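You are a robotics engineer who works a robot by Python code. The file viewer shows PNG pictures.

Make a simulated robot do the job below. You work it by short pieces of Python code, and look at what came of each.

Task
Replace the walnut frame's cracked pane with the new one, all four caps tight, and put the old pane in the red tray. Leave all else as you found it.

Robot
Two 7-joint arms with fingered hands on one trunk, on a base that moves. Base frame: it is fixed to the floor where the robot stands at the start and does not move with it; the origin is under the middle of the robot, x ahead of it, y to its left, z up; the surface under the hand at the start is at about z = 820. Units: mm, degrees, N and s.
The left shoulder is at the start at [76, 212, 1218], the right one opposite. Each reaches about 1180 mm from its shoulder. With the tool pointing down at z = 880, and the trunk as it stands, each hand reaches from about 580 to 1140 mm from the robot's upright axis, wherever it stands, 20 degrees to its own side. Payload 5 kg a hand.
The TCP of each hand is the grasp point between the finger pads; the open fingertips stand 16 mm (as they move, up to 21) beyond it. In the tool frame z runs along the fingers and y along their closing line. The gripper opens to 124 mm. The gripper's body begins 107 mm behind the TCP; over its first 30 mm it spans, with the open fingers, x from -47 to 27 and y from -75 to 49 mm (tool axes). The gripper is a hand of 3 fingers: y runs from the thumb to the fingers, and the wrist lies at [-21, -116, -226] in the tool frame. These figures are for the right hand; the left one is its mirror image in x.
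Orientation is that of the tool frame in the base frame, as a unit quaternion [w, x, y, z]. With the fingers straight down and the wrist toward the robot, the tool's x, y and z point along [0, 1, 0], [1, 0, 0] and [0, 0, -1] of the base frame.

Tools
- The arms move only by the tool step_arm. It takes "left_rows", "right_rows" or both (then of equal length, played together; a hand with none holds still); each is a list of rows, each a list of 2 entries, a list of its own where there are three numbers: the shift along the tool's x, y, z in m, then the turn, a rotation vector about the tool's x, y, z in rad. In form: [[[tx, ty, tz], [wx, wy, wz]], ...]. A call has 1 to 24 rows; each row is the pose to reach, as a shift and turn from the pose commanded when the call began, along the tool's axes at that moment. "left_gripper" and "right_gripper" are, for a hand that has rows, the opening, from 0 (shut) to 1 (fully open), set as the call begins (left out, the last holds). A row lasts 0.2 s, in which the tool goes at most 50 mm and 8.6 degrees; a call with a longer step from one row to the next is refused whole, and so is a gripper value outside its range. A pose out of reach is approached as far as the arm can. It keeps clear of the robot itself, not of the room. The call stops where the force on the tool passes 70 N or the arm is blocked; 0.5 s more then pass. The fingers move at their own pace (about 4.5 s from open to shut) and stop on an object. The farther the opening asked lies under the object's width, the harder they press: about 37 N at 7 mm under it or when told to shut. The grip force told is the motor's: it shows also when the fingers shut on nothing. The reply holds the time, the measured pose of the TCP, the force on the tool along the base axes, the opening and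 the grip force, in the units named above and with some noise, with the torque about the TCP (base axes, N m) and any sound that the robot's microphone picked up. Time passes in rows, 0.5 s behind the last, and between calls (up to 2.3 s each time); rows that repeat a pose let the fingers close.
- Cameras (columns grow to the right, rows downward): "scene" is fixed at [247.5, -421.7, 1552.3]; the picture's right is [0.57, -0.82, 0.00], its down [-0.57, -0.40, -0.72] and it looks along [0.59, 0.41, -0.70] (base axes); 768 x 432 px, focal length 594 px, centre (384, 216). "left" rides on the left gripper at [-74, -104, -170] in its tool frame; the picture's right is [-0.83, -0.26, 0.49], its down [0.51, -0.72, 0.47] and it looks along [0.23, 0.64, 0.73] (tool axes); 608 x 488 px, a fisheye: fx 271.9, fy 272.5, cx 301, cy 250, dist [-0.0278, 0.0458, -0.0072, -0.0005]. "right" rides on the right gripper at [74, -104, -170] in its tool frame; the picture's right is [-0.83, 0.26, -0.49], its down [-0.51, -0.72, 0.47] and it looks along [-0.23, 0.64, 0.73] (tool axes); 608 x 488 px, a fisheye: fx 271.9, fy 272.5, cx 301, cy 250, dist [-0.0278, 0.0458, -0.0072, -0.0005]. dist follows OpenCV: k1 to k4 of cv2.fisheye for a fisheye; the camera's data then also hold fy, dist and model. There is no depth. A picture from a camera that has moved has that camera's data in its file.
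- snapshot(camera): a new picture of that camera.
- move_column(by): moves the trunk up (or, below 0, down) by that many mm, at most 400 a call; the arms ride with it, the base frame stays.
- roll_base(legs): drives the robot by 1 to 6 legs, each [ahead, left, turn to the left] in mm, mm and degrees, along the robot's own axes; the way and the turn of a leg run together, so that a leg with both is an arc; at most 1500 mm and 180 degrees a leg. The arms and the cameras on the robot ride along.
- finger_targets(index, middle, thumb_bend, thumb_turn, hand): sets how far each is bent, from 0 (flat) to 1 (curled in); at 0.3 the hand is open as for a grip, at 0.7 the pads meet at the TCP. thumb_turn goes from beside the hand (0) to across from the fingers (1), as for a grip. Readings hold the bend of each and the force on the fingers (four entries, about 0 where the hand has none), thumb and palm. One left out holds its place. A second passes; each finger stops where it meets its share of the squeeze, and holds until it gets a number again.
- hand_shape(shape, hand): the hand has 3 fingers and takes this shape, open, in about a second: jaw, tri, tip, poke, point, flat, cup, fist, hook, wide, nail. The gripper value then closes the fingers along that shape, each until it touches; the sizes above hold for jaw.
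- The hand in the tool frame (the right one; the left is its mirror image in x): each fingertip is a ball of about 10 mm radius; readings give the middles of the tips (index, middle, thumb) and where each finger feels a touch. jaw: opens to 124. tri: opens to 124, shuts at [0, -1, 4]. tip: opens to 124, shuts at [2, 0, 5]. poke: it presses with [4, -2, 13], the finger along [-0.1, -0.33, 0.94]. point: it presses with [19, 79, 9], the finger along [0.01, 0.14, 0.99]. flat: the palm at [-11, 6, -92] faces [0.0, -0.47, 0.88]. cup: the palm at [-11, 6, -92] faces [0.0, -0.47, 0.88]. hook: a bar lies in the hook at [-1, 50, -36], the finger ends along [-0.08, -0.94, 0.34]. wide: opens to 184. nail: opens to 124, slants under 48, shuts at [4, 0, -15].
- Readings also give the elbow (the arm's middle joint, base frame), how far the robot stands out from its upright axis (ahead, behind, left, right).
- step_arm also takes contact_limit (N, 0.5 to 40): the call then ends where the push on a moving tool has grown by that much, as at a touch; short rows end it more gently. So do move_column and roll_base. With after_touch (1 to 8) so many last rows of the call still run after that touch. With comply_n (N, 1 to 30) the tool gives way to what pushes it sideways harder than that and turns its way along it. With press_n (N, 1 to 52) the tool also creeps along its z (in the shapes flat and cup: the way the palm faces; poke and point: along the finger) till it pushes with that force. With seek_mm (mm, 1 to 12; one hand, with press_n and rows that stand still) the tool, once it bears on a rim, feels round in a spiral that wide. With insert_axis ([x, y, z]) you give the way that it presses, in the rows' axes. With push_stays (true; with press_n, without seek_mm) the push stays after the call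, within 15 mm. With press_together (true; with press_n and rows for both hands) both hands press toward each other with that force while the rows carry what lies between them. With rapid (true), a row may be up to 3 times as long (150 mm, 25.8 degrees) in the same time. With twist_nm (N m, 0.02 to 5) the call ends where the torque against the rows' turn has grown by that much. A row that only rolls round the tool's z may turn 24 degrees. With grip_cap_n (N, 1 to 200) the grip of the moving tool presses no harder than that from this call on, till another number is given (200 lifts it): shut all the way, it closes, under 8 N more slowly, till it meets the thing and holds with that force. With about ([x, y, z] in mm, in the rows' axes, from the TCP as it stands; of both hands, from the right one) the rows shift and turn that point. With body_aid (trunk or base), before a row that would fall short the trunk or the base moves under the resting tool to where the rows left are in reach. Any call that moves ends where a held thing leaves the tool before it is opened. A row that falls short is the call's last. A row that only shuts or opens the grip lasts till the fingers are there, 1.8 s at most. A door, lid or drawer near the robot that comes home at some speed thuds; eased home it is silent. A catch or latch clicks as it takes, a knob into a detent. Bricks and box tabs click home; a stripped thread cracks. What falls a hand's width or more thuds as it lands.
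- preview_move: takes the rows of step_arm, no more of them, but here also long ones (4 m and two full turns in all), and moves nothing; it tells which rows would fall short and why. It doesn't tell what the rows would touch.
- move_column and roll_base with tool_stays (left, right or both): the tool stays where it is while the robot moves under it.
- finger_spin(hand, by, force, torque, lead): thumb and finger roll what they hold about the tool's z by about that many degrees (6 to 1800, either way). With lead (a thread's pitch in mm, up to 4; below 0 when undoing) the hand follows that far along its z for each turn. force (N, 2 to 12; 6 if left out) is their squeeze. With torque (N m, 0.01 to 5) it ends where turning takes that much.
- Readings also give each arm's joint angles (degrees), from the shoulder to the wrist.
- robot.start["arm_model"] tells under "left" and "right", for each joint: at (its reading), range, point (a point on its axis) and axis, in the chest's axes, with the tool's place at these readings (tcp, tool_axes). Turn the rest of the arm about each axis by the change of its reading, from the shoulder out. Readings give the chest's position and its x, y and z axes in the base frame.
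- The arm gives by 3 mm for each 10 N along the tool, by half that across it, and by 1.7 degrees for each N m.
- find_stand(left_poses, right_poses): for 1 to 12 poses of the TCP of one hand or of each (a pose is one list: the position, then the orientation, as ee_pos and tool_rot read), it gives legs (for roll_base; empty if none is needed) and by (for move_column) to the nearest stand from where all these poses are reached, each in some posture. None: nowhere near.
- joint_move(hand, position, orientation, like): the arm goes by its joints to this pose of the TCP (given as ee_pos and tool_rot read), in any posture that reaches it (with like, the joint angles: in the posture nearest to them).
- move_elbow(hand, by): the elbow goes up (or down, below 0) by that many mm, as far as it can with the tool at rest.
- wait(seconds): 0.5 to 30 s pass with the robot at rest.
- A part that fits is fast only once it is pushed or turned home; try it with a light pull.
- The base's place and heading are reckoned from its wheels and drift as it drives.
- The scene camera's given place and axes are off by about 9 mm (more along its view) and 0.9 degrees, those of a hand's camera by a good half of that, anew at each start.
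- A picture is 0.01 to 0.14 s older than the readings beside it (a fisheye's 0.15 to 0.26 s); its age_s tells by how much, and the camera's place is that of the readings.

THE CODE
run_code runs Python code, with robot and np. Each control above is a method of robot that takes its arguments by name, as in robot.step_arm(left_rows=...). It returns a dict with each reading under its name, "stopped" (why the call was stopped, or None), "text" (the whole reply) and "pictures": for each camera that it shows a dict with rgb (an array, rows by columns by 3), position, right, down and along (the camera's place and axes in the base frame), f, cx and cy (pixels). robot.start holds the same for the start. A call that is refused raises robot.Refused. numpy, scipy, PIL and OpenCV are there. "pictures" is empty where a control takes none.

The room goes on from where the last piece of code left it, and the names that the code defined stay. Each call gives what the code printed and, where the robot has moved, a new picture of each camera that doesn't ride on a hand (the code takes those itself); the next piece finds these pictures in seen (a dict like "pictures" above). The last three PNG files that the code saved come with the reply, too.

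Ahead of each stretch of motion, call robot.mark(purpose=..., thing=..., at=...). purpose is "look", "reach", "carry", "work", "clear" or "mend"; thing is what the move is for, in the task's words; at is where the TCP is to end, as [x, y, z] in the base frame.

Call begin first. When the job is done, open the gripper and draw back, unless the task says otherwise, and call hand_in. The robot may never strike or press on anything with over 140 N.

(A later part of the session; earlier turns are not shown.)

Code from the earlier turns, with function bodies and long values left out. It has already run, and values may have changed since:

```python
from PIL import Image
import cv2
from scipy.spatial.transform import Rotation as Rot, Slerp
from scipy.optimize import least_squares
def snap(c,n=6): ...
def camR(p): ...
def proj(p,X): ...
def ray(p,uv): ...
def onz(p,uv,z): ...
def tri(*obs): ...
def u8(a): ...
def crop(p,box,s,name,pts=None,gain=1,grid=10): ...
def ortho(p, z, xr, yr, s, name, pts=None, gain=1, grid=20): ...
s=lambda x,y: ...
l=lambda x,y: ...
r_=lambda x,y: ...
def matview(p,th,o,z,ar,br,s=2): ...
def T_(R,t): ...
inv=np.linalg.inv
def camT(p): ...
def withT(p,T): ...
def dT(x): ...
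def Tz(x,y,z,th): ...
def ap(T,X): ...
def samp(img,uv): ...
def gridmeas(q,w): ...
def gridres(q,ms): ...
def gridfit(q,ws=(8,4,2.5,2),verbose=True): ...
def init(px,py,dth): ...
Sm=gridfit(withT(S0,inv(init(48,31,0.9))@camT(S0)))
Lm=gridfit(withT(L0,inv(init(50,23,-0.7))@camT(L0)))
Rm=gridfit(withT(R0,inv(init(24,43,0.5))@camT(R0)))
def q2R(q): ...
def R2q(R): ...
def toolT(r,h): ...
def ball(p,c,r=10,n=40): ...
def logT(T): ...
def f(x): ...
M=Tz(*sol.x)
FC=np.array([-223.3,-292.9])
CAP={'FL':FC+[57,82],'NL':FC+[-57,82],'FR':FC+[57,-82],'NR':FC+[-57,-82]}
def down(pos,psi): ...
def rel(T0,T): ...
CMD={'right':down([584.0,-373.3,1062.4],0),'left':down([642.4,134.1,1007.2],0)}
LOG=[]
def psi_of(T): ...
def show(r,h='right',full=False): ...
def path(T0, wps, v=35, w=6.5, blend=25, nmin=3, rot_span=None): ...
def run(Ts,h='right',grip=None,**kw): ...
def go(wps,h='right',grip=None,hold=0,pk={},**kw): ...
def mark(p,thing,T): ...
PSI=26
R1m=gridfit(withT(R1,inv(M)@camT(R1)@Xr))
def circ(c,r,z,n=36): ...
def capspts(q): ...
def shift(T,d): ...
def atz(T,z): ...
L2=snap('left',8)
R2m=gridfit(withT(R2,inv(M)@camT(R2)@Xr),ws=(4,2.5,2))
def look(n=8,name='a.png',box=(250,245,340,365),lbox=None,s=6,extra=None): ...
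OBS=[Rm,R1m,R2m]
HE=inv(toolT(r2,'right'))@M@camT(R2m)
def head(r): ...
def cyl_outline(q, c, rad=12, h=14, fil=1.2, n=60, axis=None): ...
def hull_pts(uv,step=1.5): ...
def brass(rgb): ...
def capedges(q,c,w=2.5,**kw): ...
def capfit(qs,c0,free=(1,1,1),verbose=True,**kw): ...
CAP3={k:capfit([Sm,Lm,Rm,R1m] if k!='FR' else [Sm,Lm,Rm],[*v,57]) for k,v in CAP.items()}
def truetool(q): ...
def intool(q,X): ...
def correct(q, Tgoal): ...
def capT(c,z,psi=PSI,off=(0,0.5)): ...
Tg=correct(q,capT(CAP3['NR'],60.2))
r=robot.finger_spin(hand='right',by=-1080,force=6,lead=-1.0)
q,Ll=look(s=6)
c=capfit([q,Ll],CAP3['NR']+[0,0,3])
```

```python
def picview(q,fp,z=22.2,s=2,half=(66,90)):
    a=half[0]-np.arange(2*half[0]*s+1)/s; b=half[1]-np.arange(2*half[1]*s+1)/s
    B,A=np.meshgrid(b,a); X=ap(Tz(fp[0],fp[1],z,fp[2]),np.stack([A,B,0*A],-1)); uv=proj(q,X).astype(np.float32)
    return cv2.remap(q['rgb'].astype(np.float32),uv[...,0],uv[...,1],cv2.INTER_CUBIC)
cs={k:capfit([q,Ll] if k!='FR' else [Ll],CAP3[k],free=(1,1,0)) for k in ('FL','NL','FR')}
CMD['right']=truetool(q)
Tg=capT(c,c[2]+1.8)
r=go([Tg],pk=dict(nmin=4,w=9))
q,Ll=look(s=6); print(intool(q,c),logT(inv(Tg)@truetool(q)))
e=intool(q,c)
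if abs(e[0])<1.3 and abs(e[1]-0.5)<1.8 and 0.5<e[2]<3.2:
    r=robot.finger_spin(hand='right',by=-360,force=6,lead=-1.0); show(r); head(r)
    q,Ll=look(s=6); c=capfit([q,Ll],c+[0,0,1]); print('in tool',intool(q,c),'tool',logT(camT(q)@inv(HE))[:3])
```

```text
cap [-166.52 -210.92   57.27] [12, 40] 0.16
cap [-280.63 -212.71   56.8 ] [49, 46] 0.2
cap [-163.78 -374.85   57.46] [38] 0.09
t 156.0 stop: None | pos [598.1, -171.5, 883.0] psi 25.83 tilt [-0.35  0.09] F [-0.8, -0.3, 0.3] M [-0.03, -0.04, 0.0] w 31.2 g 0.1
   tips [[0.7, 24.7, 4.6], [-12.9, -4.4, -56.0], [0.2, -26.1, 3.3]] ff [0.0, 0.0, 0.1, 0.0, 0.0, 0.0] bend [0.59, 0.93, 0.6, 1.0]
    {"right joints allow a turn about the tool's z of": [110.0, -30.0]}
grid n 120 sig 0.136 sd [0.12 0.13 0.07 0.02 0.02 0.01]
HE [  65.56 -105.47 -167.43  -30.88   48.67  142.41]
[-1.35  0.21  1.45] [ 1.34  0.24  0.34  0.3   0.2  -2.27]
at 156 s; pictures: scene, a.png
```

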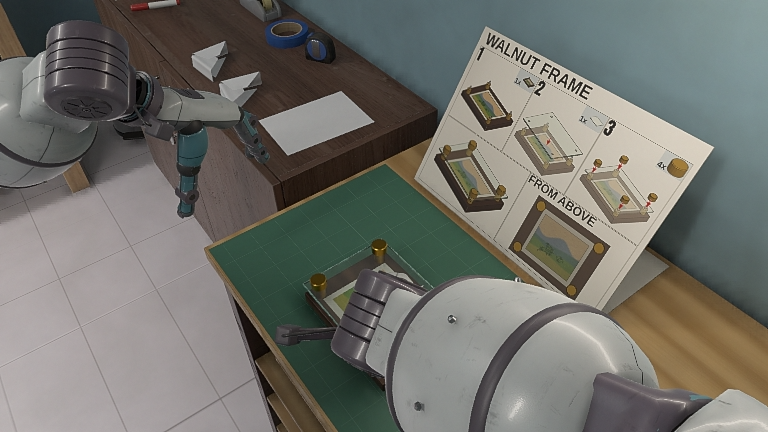

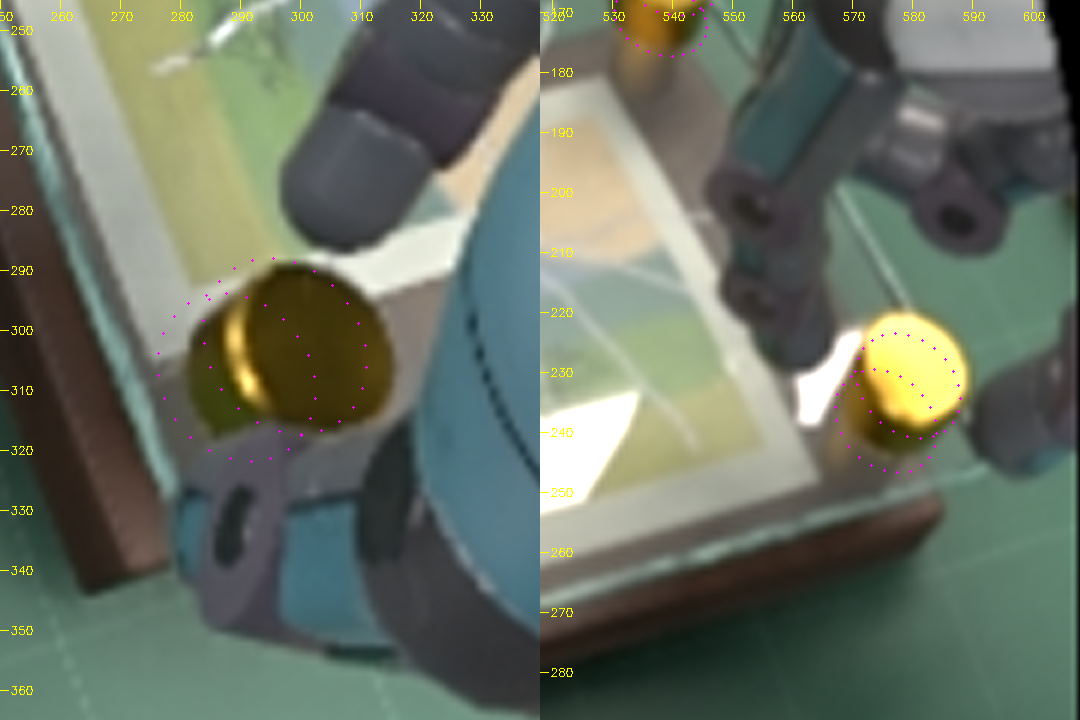

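```python
qo=q
q,Ll=look(s=6); print(intool(q,c),logT(inv(Tg)@truetool(q)),q['age_s'])
rr=robot.snapshot(camera='right'); print(rr.keys(), logT(inv(toolT(r,'right'))@camT(rr['pictures']['right'])))
```

```text
grid n 117 sig 0.133 sd [0.12 0.13 0.07 0.02 0.02 0.01]
HE [  65.57 -105.5  -167.4   -30.89   48.68  142.4 ]
[-1.35  0.21  1.44] [ 1.34  0.24  0.35  0.29  0.2  -2.27] 0.212
dict_keys(['stopped', 'text', 'taken', 'pictures']) [  74.43 -102.68 -170.9   -31.83   48.99  144.18]
at 156 s; pictures: a.png
```

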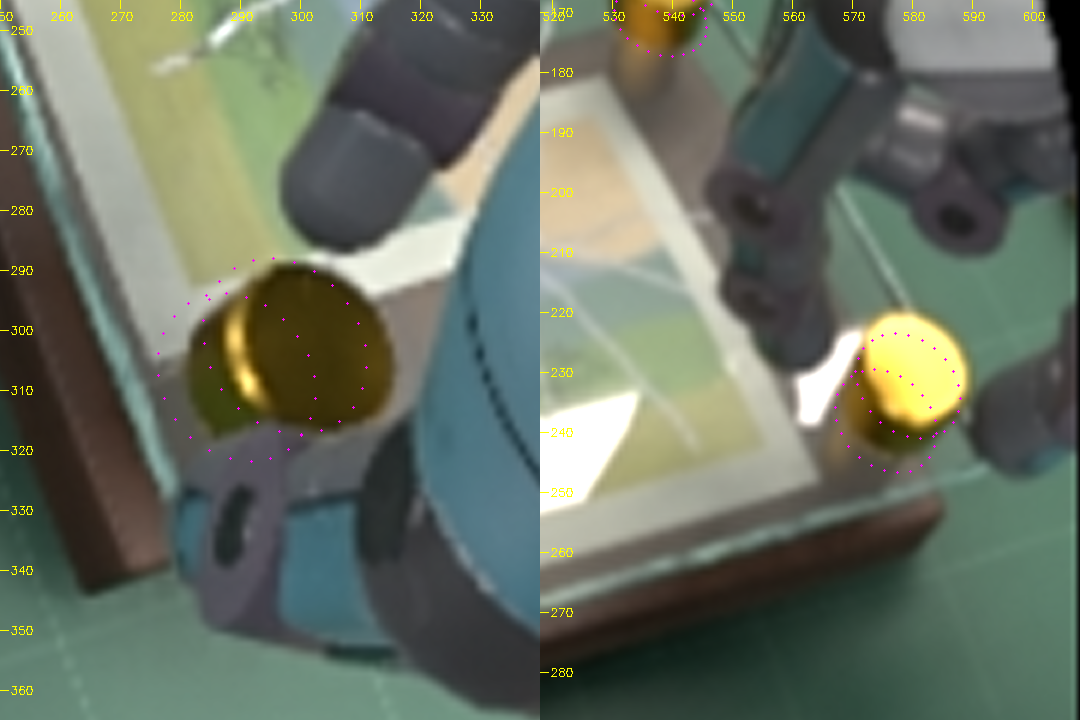

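```python
r=robot.finger_spin(hand='right',by=-360,force=6,lead=-1.0); show(r); head(r)
q,Ll=look(s=6); c=capfit([q,Ll],c+[0,0,1]); print('in tool',intool(q,c),'tool',logT(camT(q)@inv(HE))[:3])
```

```text
t 215.7 stop: None | pos [598.0, -173.3, 884.4] psi 25.89 tilt [0.02 0.25] F [-0.3, 0.6, 0.0] M [0.0, 0.02, 0.0] w 29.3 g 0.1
   tips [[1.9, 23.6, 5.1], [-12.4, -5.9, -60.4], [-0.6, -25.0, 3.4]] ff [0.1, 0.1, 0.0, 0.1, 0.0, 0.0] bend [0.6, 0.95, 0.61, 1.0]
    {'left_mean force': [0.05, 0.17, -0.06], 'right_mean force': [0.48, -0.16, 0.1], 'fingers rolled': -360.0, 'strokes': 6}
left_mean force: [0.05, 0.17, -0.06]
right_mean force: [0.48, -0.16, 0.1]
fingers rolled: -360.0
strokes: 6
grid n 109 sig 0.13 sd [0.12 0.13 0.07 0.02 0.02 0.01]
HE [  69.86 -102.97 -169.21  -32.09   48.52  144.48]
cap [-276.76 -377.65   60.66] [59, 45] 0.19
in tool [-1.51  1.71  3.81] tool [-279.03 -377.83   64.47]
at 216 s; pictures: scene, a.png
```

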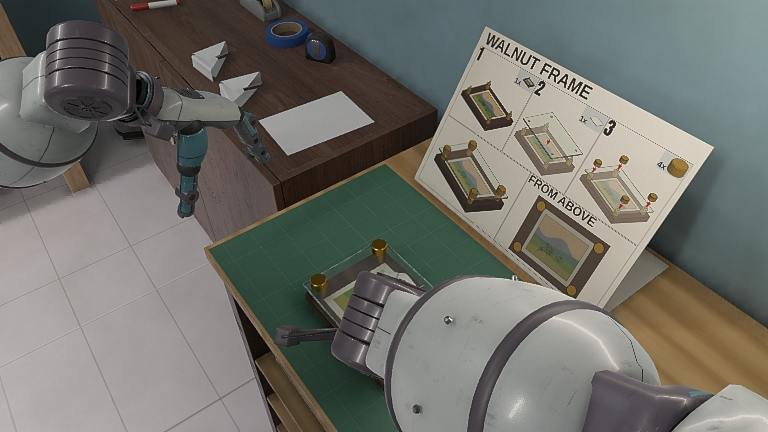

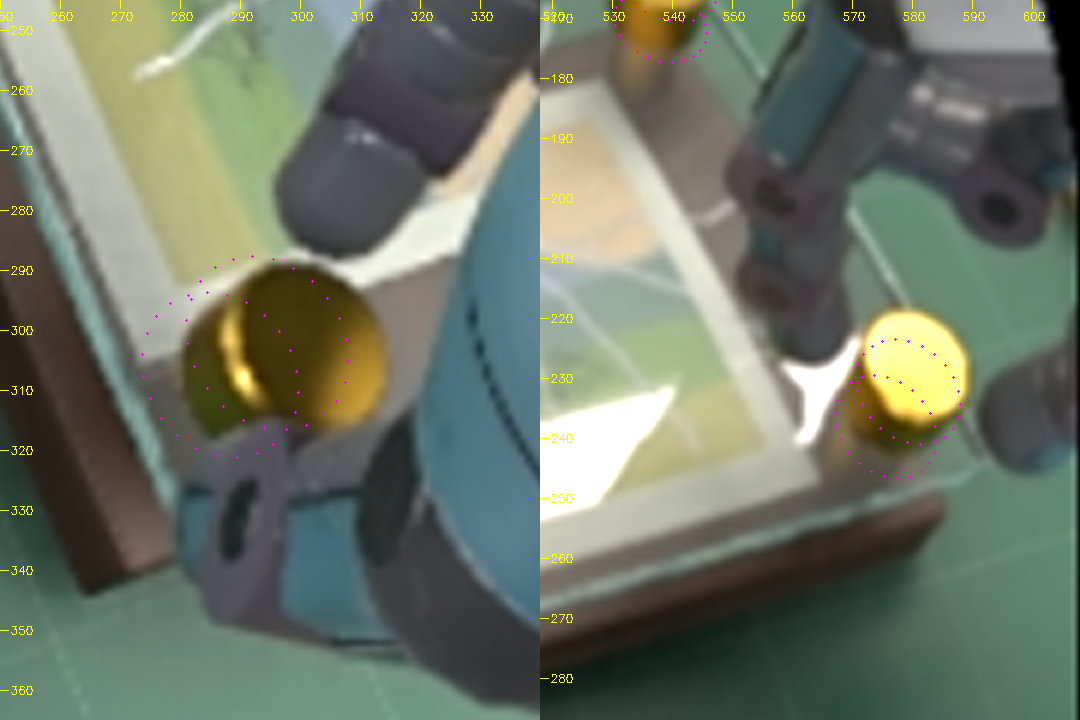

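```python
def meanT(A,B,w=0.5): return A@dT(w*logT(inv(A)@B))
CMD['right']=meanT(truetool(q),toolT(r,'right'))
Tg=capT(c,c[2]+0.8)
r=run([Tg,Tg])
r=robot.finger_spin(hand='right',by=-360,force=6,lead=-0.4); show(r); head(r)
q,Ll=look(s=6); c=capfit([q,Ll],c+[0,0,1]); print('in tool',intool(q,c),'tool',logT(camT(q)@inv(HE))[:3])
```

```text
t 216.3 stop: None | pos [597.8, -174.3, 883.3] psi 25.89 tilt [0.02 0.25] F [0.6, -0.4, -0.1] M [-0.02, 0.03, 0.03] w 30.0 g 0.0
   tips [[1.9, 23.6, 5.1], [-13.3, -5.1, -56.8], [-0.6, -25.0, 3.4]] ff [0.0, 0.1, 0.0, 0.1, 0.0, 0.1] bend [0.6, 0.93, 0.61, 1.0]
    {"right joints allow a turn about the tool's z of": [110.0, -40.0]}
t 266.3 stop: it has come off its thread and is still held | pos [597.1, -173.1, 891.1] psi 45.33 tilt [0.41 0.7 ] F [0.1, 0.4, 0.4] M [-0.01, -0.03, 0.02] w 20.1 g 5.7
   tips [[1.8, 19.1, 5.6], [-12.0, -2.8, -71.1], [-0.3, -21.2, 3.8]] ff [4.7, 0.0, 0.0, 0.0, 4.4, 0.1] bend [0.63, 1.0, 0.63, 1.0]
    {'right_touch': [[0.9, 10.6, 4.9], None, [-0.8, -13.2, 5.0]], 'fingers rolled': -320.0, 'strokes': 5}
right_touch: [[0.9, 10.6, 4.9], -, [-0.8, -13.2, 5.0]]
fingers rolled: -320.0
strokes: 5
grid n 116 sig 0.19 sd [0.24 0.21 0.11 0.03 0.04 0.02]
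HE [  68.29 -102.76 -166.79  -32.21   48.71  144.57]
cap [-275.21 -378.67   65.97] [41, 39] 0.24
in tool [-2.51  1.08  3.04] tool [-277.95 -378.63   69.01]
at 266 s; pictures: scene, a.png
```

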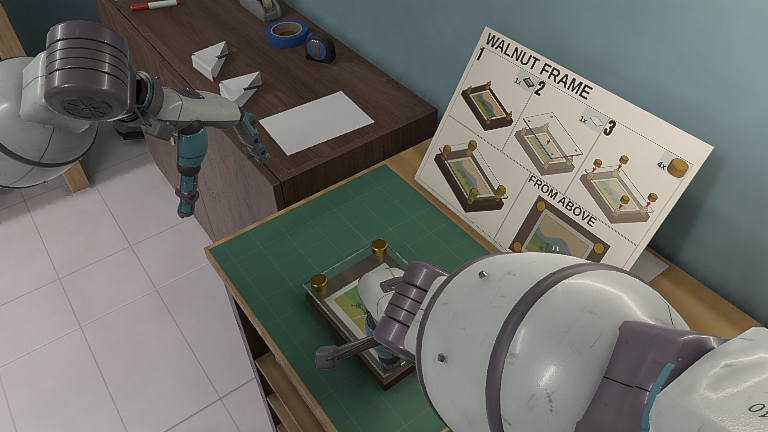

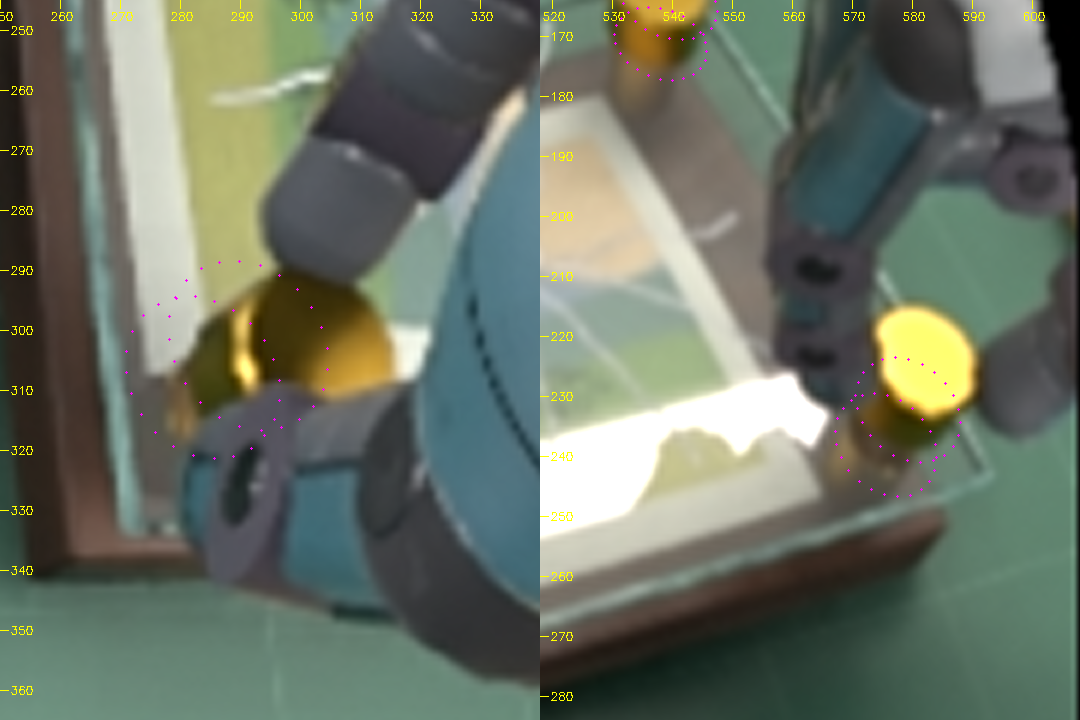

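```python
HE0=HE.copy(); M0=M.copy()
HE=dT([2.2,-2.0,0,0,0,0])@HE0
ds=[]
for i,o in enumerate(OBS):
    Tt=M@camT(o)@inv(HE); d=toolT(o['r'],'right')[:3,3]-Tt[:3,3]; ds.append(d); print(i,d,logT(inv(Tt)@toolT(o['r'],'right'))[3:])
d=np.median(ds,0); print(d); M=shift(M,d)
CMD['right']=meanT(truetool(q),toolT(r,'right'))
PARK={'NR':(-75,-405),'FR':(-75,-340),'FL':(-75,-275),'NL':(-75,-210)}
def capT(c,z,psi=PSI,off=(0.3,-1.2)): return down(ap(M,[c[0],c[1],z]),psi)@dT([-off[0],-off[1],0,0,0,0])
ZM=M[2,3]
def park(k,name):
    Tp=capT(PARK[k],17)
    mark('carry',name,Tp)
    T0=CMD['right']; pre=[shift(T0,[0,0,dz]) for dz in (2,6,13)]
    Ts=pre+path(pre[-1],[atz(T0,ZM+105),atz(Tp,ZM+105),atz(Tp,ZM+24)],v=30,blend=25,rot_span=(10,50))
    r=run(Ts)
    if r['stopped']: return r
    return run([atz(Tp,ZM+z) for z in np.arange(22,11,-1.0)],contact_limit=1.5)
r=park('NR','near right cap')
q,Ll=look(s=6); c=capfit([q,Ll],[*PARK['NR'],14]); print('in tool',intool(q,c),'tool',logT(camT(q)@inv(HE))[:3])
crop(Ll,(410,100,608,310),5,'b.png',gain=1.3)
```

```text
0 [-3.43  2.02 -0.55] [-0.25 -0.13  0.08]
1 [-3.63  1.79  0.43] [-0.16  0.08  0.03]
2 [-2.76  1.11 -0.01] [0. 0. 0.]
3 [-2.75  0.69 -0.74] [-0.03  0.01  0.03]
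4 [-3.    0.41  0.84] [0.11 0.07 0.15]
5 [-4.84  0.11  0.02] [0.01 0.07 0.02]
6 [-3.38  1.95  1.28] [-0.25 -0.12  0.49]
7 [-3.14  1.15  1.15] [-0.01 -0.01 -0.02]
8 [-1.84  1.09  0.36] [-0.02  0.04  2.44]
9 [-1.84  1.08  0.37] [-0.01  0.04  2.44]
10 [-1.49  0.98 -1.35] [-0.03 -0.01  0.17]
11 [-3.35  1.32  0.79] [ 0.12 -0.02  0.03]
[-3.07  1.1   0.37]
t 270.0 stop: None | pos [780.8, -265.0, 845.5] psi 25.83 tilt [0. 0.] F [-0.4, 0.7, 0.3] M [-0.03, 0.01, 0.0] w 18.7 g 7.8
   tips [[1.9, 17.6, 5.1], [-12.0, -2.8, -71.1], [-0.5, -21.0, 3.3]] ff [6.6, 0.0, 0.0, 0.0, 6.5, 0.0] bend [0.63, 1.0, 0.64, 1.0]
    {'right_touch': [[0.0, 11.1, 5.5], None, [-0.2, -12.7, 5.8]], "right joints allow a turn about the tool's z of": [140.0, 0.0]}
t 272.5 stop: stopped in row 10 (right hand): the force on the tool changed by as much as was asked; the commanded pose now lies on the row's line, as far along as the tool got | pos [779.1, -264.1, 838.4] psi 25.83 tilt [0. 0.] F [-0.3, 0.4, -0.1] M [0.01, 0.03, -0.06] w 18.6 g 8.1
   tips [[1.9, 17.6, 5.1], [-12.0, -2.8, -71.1], [-0.5, -21.0, 3.3]] ff [7.0, 0.0, 0.0, 0.0, 6.7, 0.0] bend [0.63, 1.0, 0.64, 1.0]
    {'right_touch': [[0.0, 11.4, 4.7], None, [-0.8, -13.4, 4.1]], "right joints allow a turn about the tool's z of": [140.0, 0.0], 'stopped in row 10 (right hand)': "the force on the tool changed by as much as was asked; the commanded pose now lies on the row's line, as far along as the tool got"}
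grid n 128 sig 0.141 sd [0.1  0.08 0.05 0.02 0.02 0.01]
HE [  70.94 -105.44 -168.05  -32.06   48.56  144.6 ]
cap [ -73.92 -405.78   13.43] [41, 31] 0.18
in tool [-1.24 -0.55  3.45] tool [ -74.41 -404.52   16.89]
at 273 s; pictures: scene, a.png, b.png
```

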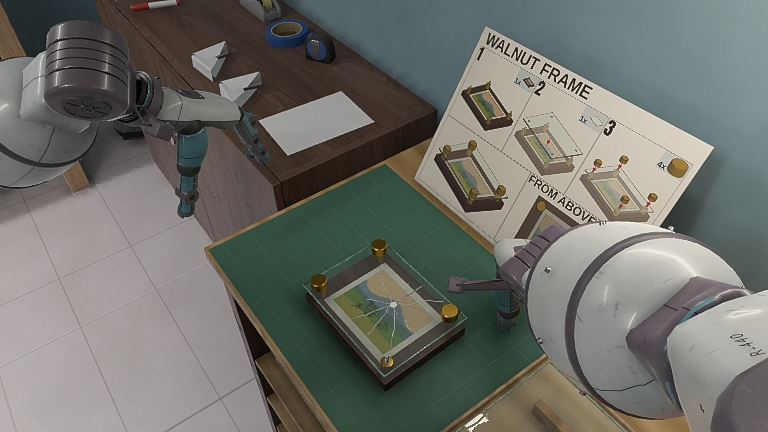

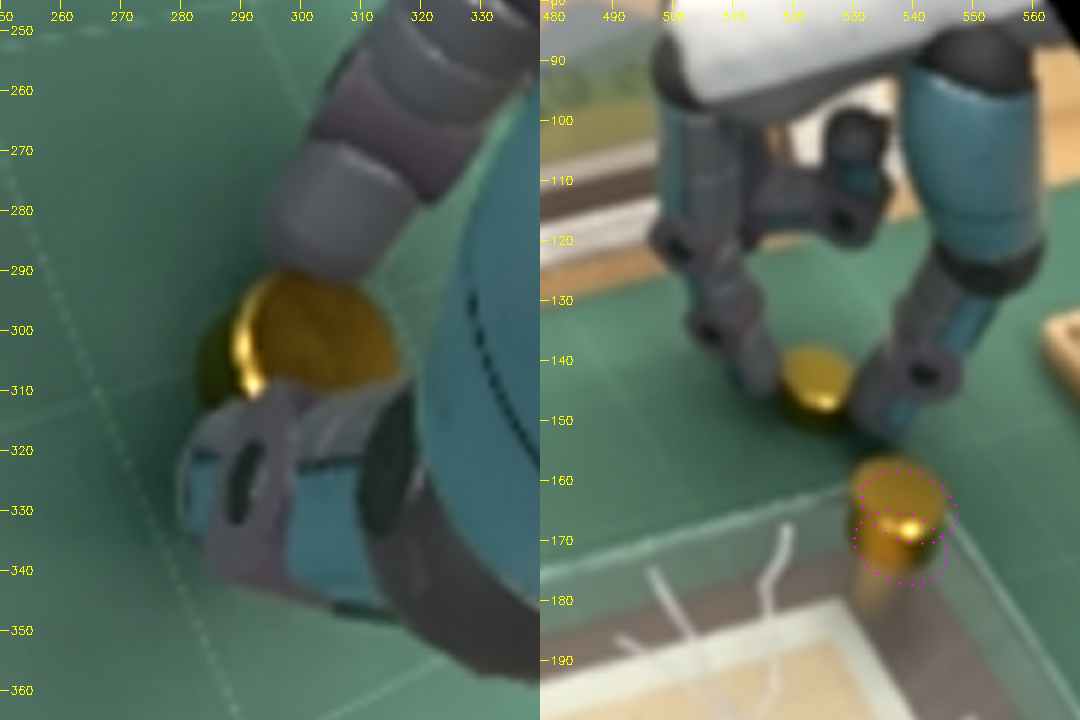

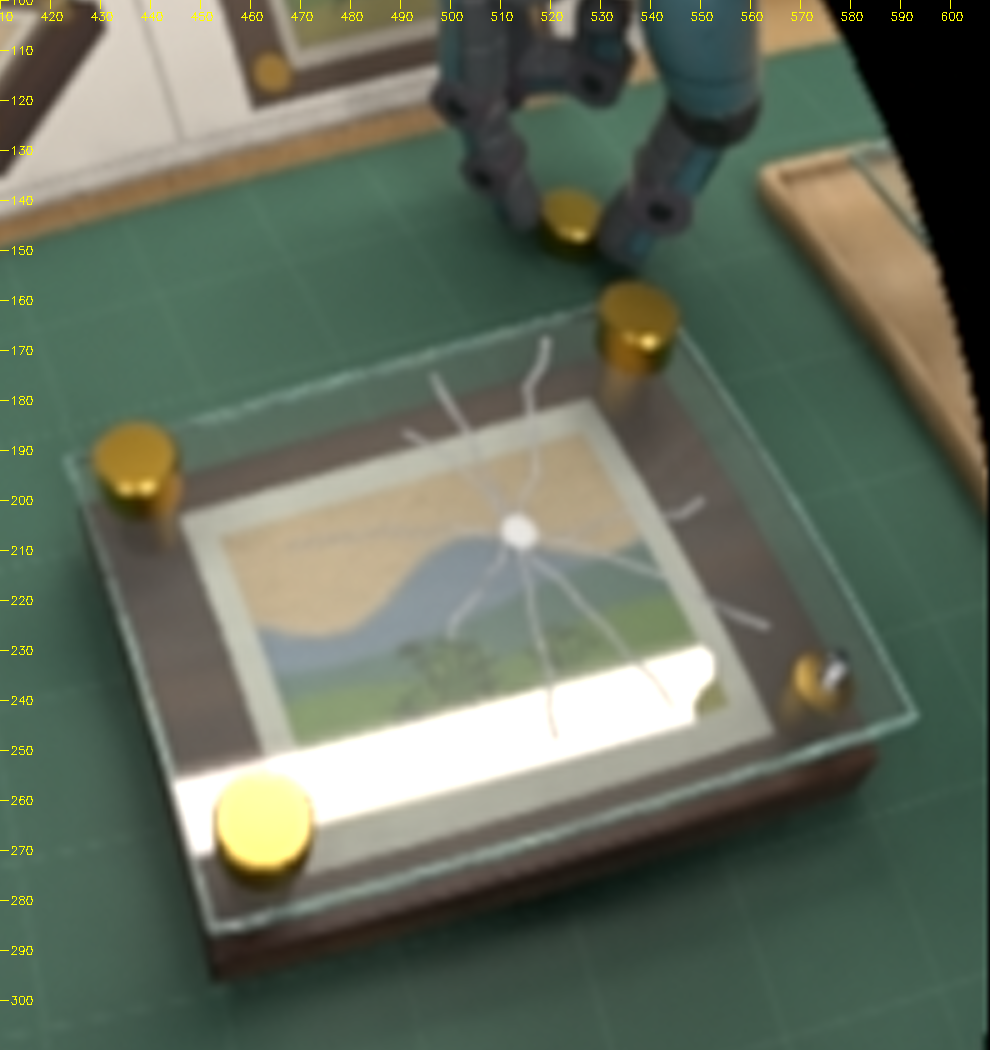

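```python
PARKED={'NR':c.copy()}
def sc(n=8): return withT(snap('scene',n),camT(Sm))
S=sc(12)
cs={k:capfit([S,Ll],CAP3[k]+{'FL':[0,0,0],'NL':[0,-3,0],'FR':[4,0,0]}[k]) for k in ('FL','NL','FR')}
LOC={'FL':(57,82),'NL':(-57,82),'FR':(57,-82),'NR':(-57,-82)}
def frompts(cs):
    f=lambda x:np.concatenate([ap(Tz(x[0],x[1],0,x[2]),[*LOC[k],0])[:2]-v[:2] for k,v in cs.items()])
    s_=least_squares(f,[*FC,0]); print('frame',s_.x,'res',s_.fun); return s_.x
FP=frompts(cs)
def post(k,z=0,fp=None):
    fp=FP if fp is None else fp
    return ap(Tz(fp[0],fp[1],0,fp[2]),[*LOC[k],z])
pn=post('NR'); ex=np.vstack([circ(pn,8,40,20),circ(pn,3,43.3,10),circ(pn,3,51,10)])
u=proj(S,post('NR',45)); a=crop(S,(int(u[0])-20,int(u[1])-20,int(u[0])+20,int(u[1])+20),16,None,proj(S,ex),gain=1.3)
u=proj(Ll,post('NR',45)); b=crop(Ll,(int(u[0])-20,int(u[1])-20,int(u[0])+20,int(u[1])+20),16,None,proj(Ll,ex),gain=1.3)
Image.fromarray(np.hstack([a,b])).save('a.png')
```

```text
cap [-166.78 -210.95   57.48] [34, 40] 0.15
cap [-280.49 -213.67   56.31] [38, 46] 0.25
cap [-161.72 -374.73   57.32] [40, 38] 0.13
frame [-221.22 -294.31    1.62] res [ 0.23  0.22 -0.02 -0.29 -0.2   0.07]
at 273 s; pictures: a.png
```

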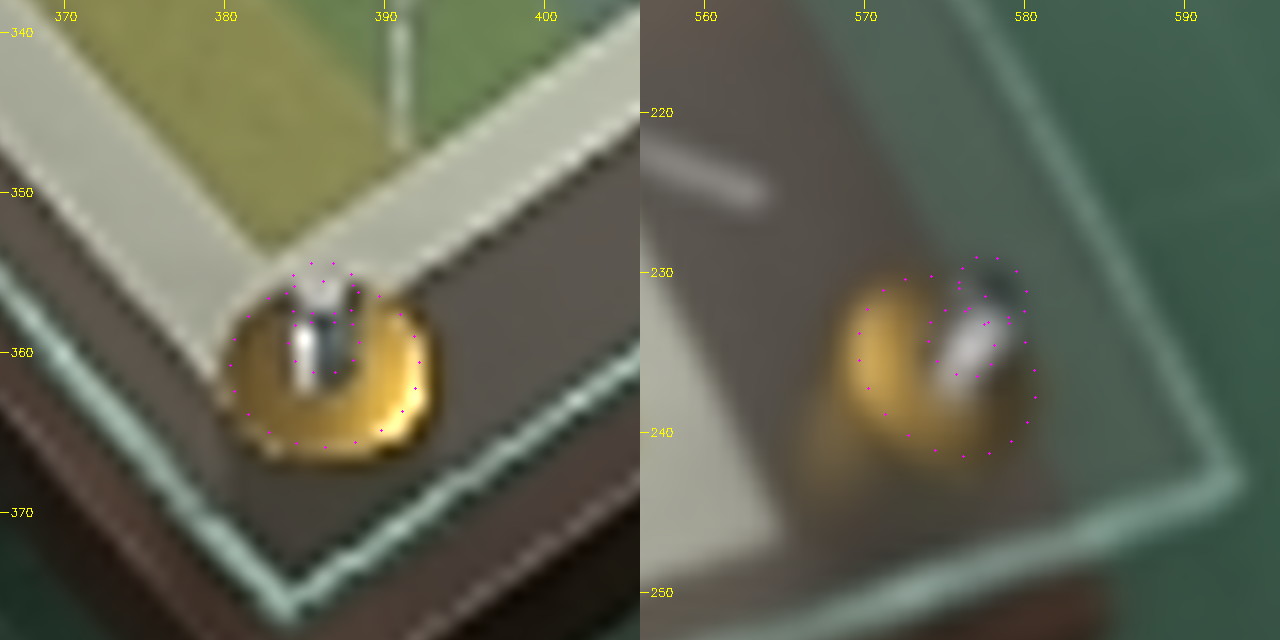

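```python
print([x['right_joint angles'] for x in LOG[-3:]])
def capspts(q): return np.vstack([proj(q,circ(post(k),12,z,24)) for k in LOC for z in (57.3,43.3)])
def leave(Tn,zc=90,grip=37,what='cap',nxt='cap',Tend=None):
    T0=CMD['right']; mark('clear',what,atz(T0,ZM+zc))
    run([T0]*2,grip=grip/124)
    mark('reach',nxt,Tn if Tend is None else Tend)
    return go([atz(T0,ZM+zc+8),atz(Tn,ZM+zc+8),Tn],hold=1,pk=dict(v=35,blend=22,rot_span=(20,10)))
CMD['right']=atz(capT(PARK['NR'],17),838.4)
PS={'FR':10,'FL':20,'NL':26,'NR':26}
k='FR'; Tn=capT(cs[k],80,PS[k])
r=leave(Tn,what='near right cap',nxt='far right cap',Tend=capT(cs[k],59.6,PS[k]))
q,Ll=look(s=6); print(logT(inv(Tn)@truetool(q)),intool(q,cs[k])); PARKED['NR']=capfit([Ll],PARKED['NR'],free=(1,1,0))
```

```text
[[-22.7, 130.2, 26.4, 128.0, 52.3, -18.1, 52.6], [-35.2, 134.3, 33.1, 101.5, 70.5, -17.6, 44.7], [-36.1, 133.9, 33.7, 101.6, 68.7, -17.7, 45.9]]
t 274.4 stop: None | pos [779.2, -264.0, 838.2] psi 25.83 tilt [0. 0.] F [1.2, 0.3, -0.1] M [0.0, -0.02, 0.01] w 39.2 g 0.0
   tips [[0.9, 28.8, 5.0], [-13.1, -3.7, -57.0], [0.4, -28.6, 3.5]] ff [0.0, 0.1, 0.0, 0.0, 0.1, 0.1] bend [0.57, 0.93, 0.58, 1.0]
    {'left_mean force': [0.19, 0.01, 0.05], 'right_mean force': [0.02, 0.06, 0.18], "right joints allow a turn about the tool's z of": [140.0, 0.0]}
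t 276.5 stop: None | pos [707.2, -206.3, 900.3] psi 10.14 tilt [0.38 0.28] F [-0.1, 0.4, -0.5] M [0.02, 0.01, 0.0] w 39.2 g 0.0
   tips [[0.9, 28.8, 5.0], [-13.4, -5.1, -57.5], [0.4, -28.6, 3.5]] ff [0.1, 0.0, 0.2, 0.0, 0.0, 0.0] bend [0.57, 0.93, 0.58, 1.0]
    {"right joints allow a turn about the tool's z of": [120.0, -30.0]}
grid n 152 sig 0.124 sd [0.1  0.1  0.06 0.02 0.02 0.01]
HE [  70.99 -104.71 -172.13  -32.33   48.33  144.5 ]
[ 0.64 -0.28 -2.98 -0.31  0.04 -0.22] [-0.36 -1.06 25.65]
cap [ -72.91 -406.37   13.43] [13] 0.03
at 277 s; pictures: scene, a.png
```

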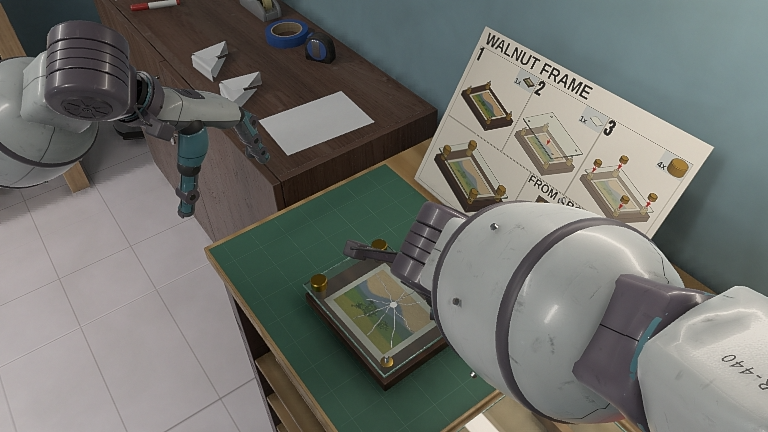

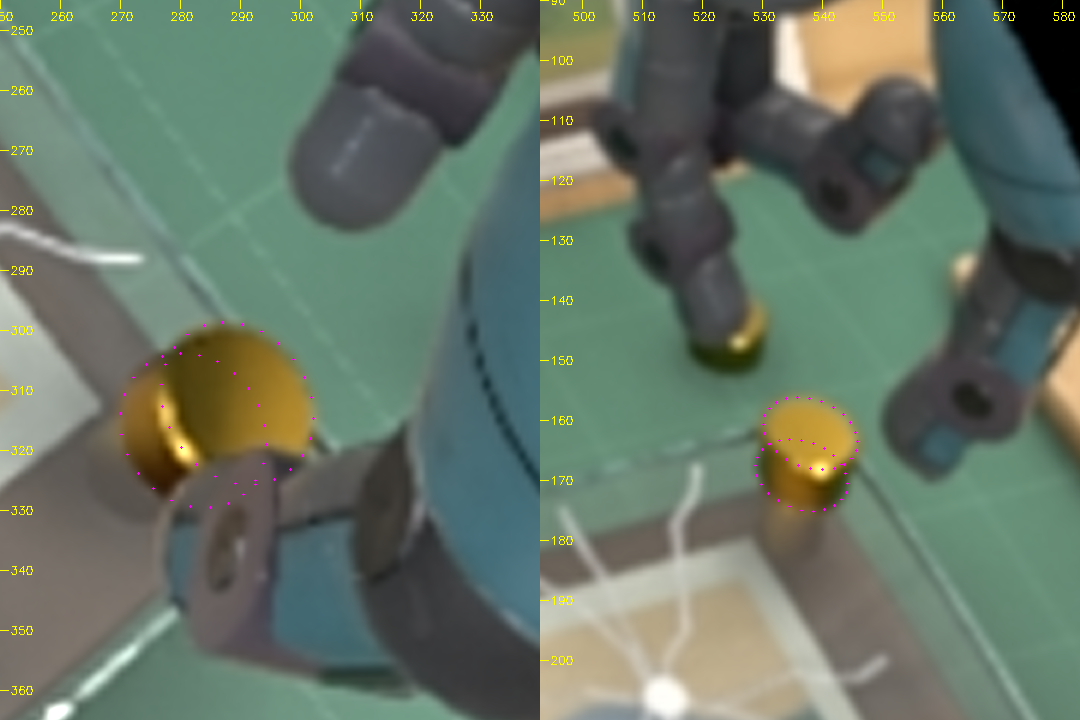

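```python
OFF=(-0.4,-1.0)
def capT(c,z,psi=PSI,off=OFF): return down(ap(M,[c[0],c[1],z]),psi)@dT([-off[0],-off[1],0,0,0,0])
def quiet(f,*a,**k):
    import io,contextlib
    with contextlib.redirect_stdout(io.StringIO()): return f(*a,**k)
def undo(k,name,c,ncalls=5,lead=-0.6):
    global r,q,Ll
    mark('work',name,capT(c,63,PS[k]))
    for i in range(ncalls):
        r=robot.finger_spin(hand='right',by=-360,force=7,lead=lead); show(r)
        q,Ll=quiet(look,s=6); c0=c.copy()
        off_=bool(r['stopped']) and 'come off' in r['stopped']
        g=ap(camT(q)@inv(HE),[*OFF,3]); g[2]=g[2] if off_ else c[2]+1
        c=capfit([q,Ll],g); e=intool(q,c); print('== in tool',e,'rise',c[2]-c0[2])
        CMD['right']=meanT(truetool(q),toolT(r,'right'))
        if r['stopped']: break
        if c[2]-c0[2]<0.4: print('no rise'); break
        if e[2]>3.3 or e[2]<0 or abs(e[0]-OFF[0])>2 or abs(e[1]-OFF[1])>2.5 or abs(psi_of(CMD['right'])-PS[k])>10:
            Tg=capT(c,max(c[2]+1.3,59.6),PS[k]); quiet(go,[Tg],pk=dict(nmin=2,w=8)); print('recentred')
    return c
r=go([atz(CMD['right'],ZM+59.6)],pk=dict(v=6),grip=34/124,contact_limit=3)
c=undo('FR','far right cap',cs['FR'],ncalls=1)
```

```text
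t 278.0 stop: None | pos [706.4, -208.7, 881.8] psi 10.39 tilt [0.31 0.19] F [0.5, -0.5, -0.3] M [-0.01, -0.03, -0.01] w 35.7 g 0.1
   tips [[0.7, 26.4, 5.3], [-13.0, -3.9, -56.7], [-0.1, -28.1, 3.3]] ff [0.0, 0.0, 0.1, 0.1, 0.0, 0.0] bend [0.59, 0.93, 0.59, 1.0]
    {"right joints allow a turn about the tool's z of": [120.0, -30.0]}
t 338.7 stop: None | pos [709.0, -210.0, 884.2] psi 10.71 tilt [ 0.31 -0.7 ] F [0.4, -0.3, -1.0] M [0.02, -0.01, 0.01] w 36.8 g 0.0
   tips [[0.6, 27.0, 4.8], [-13.1, -5.2, -56.4], [0.8, -28.5, 2.5]] ff [0.0, 0.0, 0.1, 0.0, 0.1, 0.1] bend [0.58, 0.93, 0.58, 1.0]
    {'left_mean force': [-0.01, 0.01, 0.15], 'right_mean force': [-0.13, 0.51, -0.25], 'fingers rolled': -360.0, 'strokes': 6}
cap [-161.33 -374.47   58.29] [65, 38] 0.22
== in tool [ 2.65 -2.6   4.08] rise 0.9674001309671283
recentred
at 339 s; pictures: scene, a.png
```

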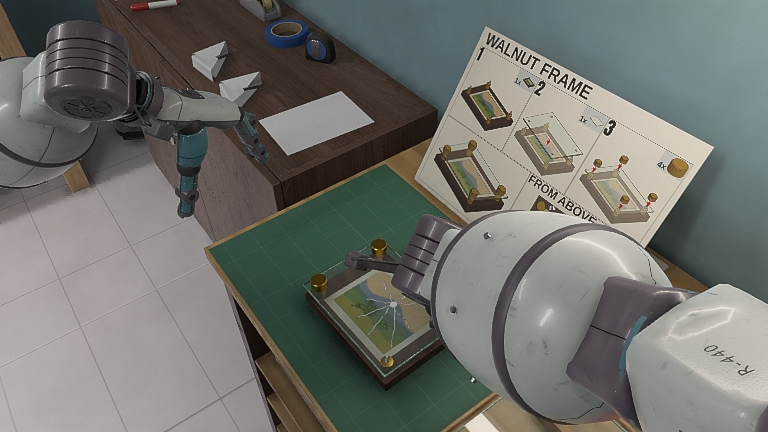

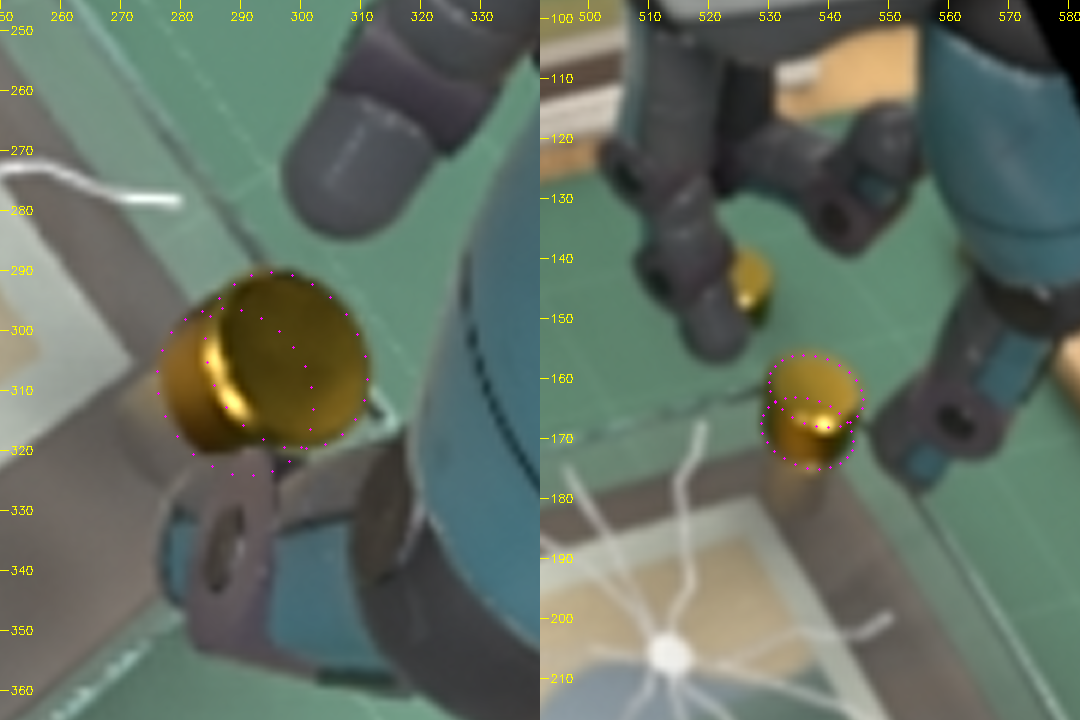

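```python
c=undo('FR','far right cap',c,ncalls=4,lead=-0.2)
```

```text
t 396.7 stop: None | pos [707.2, -209.3, 883.7] psi 11.03 tilt [ 0.18 -1.04] F [0.2, 0.2, 0.2] M [-0.02, 0.01, -0.02] w 28.5 g 0.1
   tips [[2.6, 24.4, 5.2], [-13.4, -4.4, -63.1], [-0.5, -25.0, 3.0]] ff [0.0, 0.1, 0.0, 0.0, 0.0, 0.0] bend [0.59, 0.96, 0.6, 1.0]
    {'left_mean force': [-0.25, 0.1, -0.05], 'right_mean force': [0.25, 0.2, 0.03], 'fingers rolled': -360.0, 'strokes': 6}
cap [-161.58 -374.46   59.46] [59, 38] 0.17
== in tool [ 1.32 -0.33  2.37] rise 1.1720784472535826
t 458.4 stop: None | pos [709.5, -207.2, 887.3] psi 11.76 tilt [-0.25 -1.57] F [0.0, -0.2, -1.1] M [-0.01, 0.02, -0.02] w 49.5 g 0.1
   tips [[-0.5, 35.2, 5.4], [-13.5, -5.2, -57.6], [-0.4, -36.1, 3.8]] ff [0.0, 0.0, 0.1, 0.0, 0.1, 0.0] bend [0.53, 0.93, 0.54, 1.0]
    {'left_mean force': [-0.18, 0.03, -0.1], 'right_mean force': [0.15, 0.23, -0.15], 'fingers rolled': -360.0, 'strokes': 6}
cap [-161.3  -374.29   60.43] [70, 38] 0.21
== in tool [ 1.03 -2.39  5.25] rise 0.9642721933075151
recentred
t 518.2 stop: None | pos [707.1, -209.5, 885.4] psi 9.65 tilt [0.4  0.11] F [0.3, -0.4, 0.0] M [0.01, 0.0, 0.01] w 28.4 g 0.1
   tips [[0.9, 25.1, 5.5], [-12.5, -2.6, -60.0], [-0.4, -24.9, 3.8]] ff [0.0, 0.1, 0.0, 0.0, 0.0, 0.0] bend [0.6, 0.95, 0.61, 1.0]
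    {'left_mean force': [0.08, 0.12, 0.12], 'right_mean force': [-0.2, -0.01, -0.06], 'fingers rolled': -360.0, 'strokes': 6}
cap [-162.28 -375.14   61.11] [59, 39] 0.18
== in tool [ 2.05 -1.7   2.44] rise 0.6852264247428224
recentred
t 545.6 stop: it has come off its thread and is still held | pos [704.7, -211.3, 888.6] psi 20.36 tilt [-0.46  0.74] F [0.0, 0.0, -0.3] M [-0.04, -0.01, -0.03] w 18.6 g 7.3
   tips [[1.7, 19.4, 5.5], [-11.5, -2.4, -70.3], [-0.4, -21.0, 4.1]] ff [6.5, 0.1, 0.0, 0.0, 6.4, 0.1] bend [0.63, 1.0, 0.64, 1.0]
    {'right_touch': [[1.4, 12.1, 5.0], None, [1.1, -12.8, 4.3]], 'fingers rolled': -130.0, 'strokes': 2}
cap [-163.52 -375.6    66.29] [48, 38] 0.24
== in tool [ 2.48 -0.92  1.73] rise 5.173277562395036
at 546 s; pictures: scene, a.png
```

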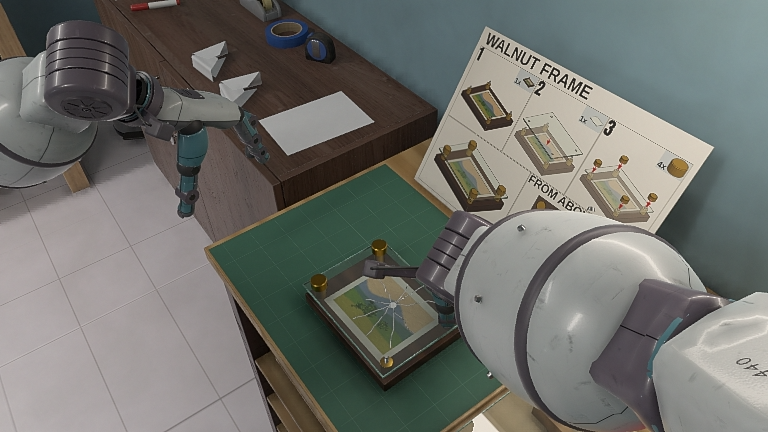

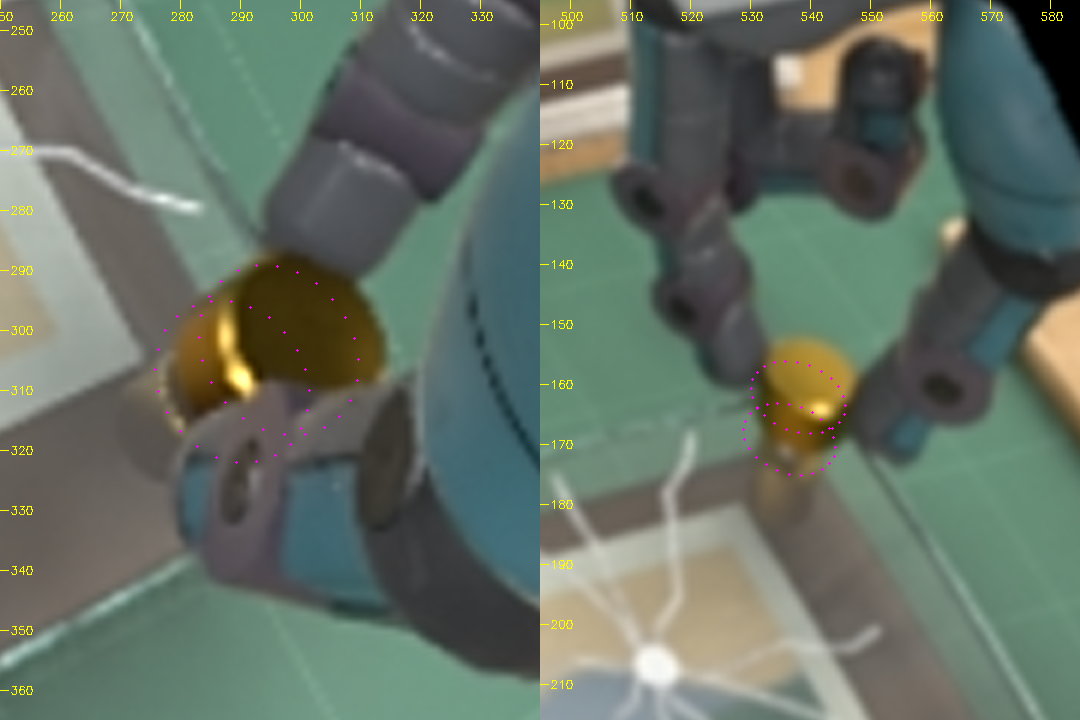

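```python
OFF=(0.6,-1.0)
def capT(c,z,psi=PSI,off=None):
    off=OFF if off is None else off
    return down(ap(M,[c[0],c[1],z]),psi)@dT([-off[0],-off[1],0,0,0,0])
def park(k,name,psi=20):
    global q,Ll,S
    Tp=capT(PARK[k],17,psi)
    mark('carry',name,Tp)
    T0=CMD['right']; pre=[shift(T0,[0,0,dz]) for dz in (2,6,13)]
    Ts=pre+path(pre[-1],[atz(T0,ZM+100),atz(Tp,ZM+100),atz(Tp,ZM+23)],v=30,blend=22,rot_span=(10,50))
    r=run(Ts)
    if r['stopped']: return r
    r=run([atz(Tp,ZM+z) for z in np.arange(21,10,-1.0)],contact_limit=1.5)
    CMD['right']=atz(Tp,r['right_ee_pos'][2])
    q,Ll=look(s=6); c=capfit([q,Ll],[*PARK[k],14]); print('in tool',intool(q,c)); PARKED[k]=c
    S=sc(10)
    return r
r=park('FR','far right cap')
cs={k:capfit([S,Ll,q],cs[k]) for k in ('FL','NL')}; FP=frompts(cs)
```

```text
t 548.5 stop: None | pos [802.0, -205.3, 842.9] psi 19.95 tilt [-0.03  0.16] F [-0.5, 0.1, -1.2] M [0.0, 0.02, 0.03] w 19.5 g 7.8
   tips [[1.7, 19.4, 5.5], [-11.5, -2.4, -70.3], [0.1, -21.5, 3.0]] ff [7.7, 0.0, 0.1, 0.0, 7.8, 0.1] bend [0.63, 1.0, 0.63, 1.0]
    {'right_touch': [[1.8, 11.9, 5.0], None, [1.0, -12.7, 4.0]], "right joints allow a turn about the tool's z of": [90.0, -10.0]}
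t 550.9 stop: stopped in row 10 (right hand): the force on the tool changed by as much as was asked; the commanded pose now lies on the row's line, as far along as the tool got | pos [801.2, -204.9, 838.2] psi 19.95 tilt [0.13 0.19] F [0.4, 0.6, 0.7] M [0.01, -0.01, 0.0] w 17.4 g 7.4
   tips [[3.1, 19.7, 5.1], [-11.5, -2.4, -70.3], [0.1, -21.4, 4.7]] ff [8.0, 0.0, 0.0, 0.0, 7.3, 0.0] bend [0.63, 1.0, 0.63, 1.0]
    {'right_touch': [[1.7, 13.5, 7.0], None, [0.9, -12.5, 4.2]], "right joints allow a turn about the tool's z of": [90.0, -10.0], 'stopped in row 10 (right hand)': "the force on the tool changed by as much as was asked; the commanded pose now lies on the row's line, as far along as the tool got"}
grid n 105 sig 0.103 sd [0.08 0.08 0.05 0.02 0.02 0.01]
HE [  72.07 -104.8  -167.1   -32.09   48.44  144.62]
cap [ -76.46 -339.19   14.71] [49, 31] 0.18
in tool [ 2.57 -1.48  0.93]
cap [-166.58 -211.38   57.19] [34, 40, 77] 0.16
cap [-280.69 -213.83   56.66] [38, 46, 0] 0.27
frame [-221.88 -294.59    1.23] res [-0.06 -0.    0.06  0.  ]
at 551 s; pictures: scene, a.png
```

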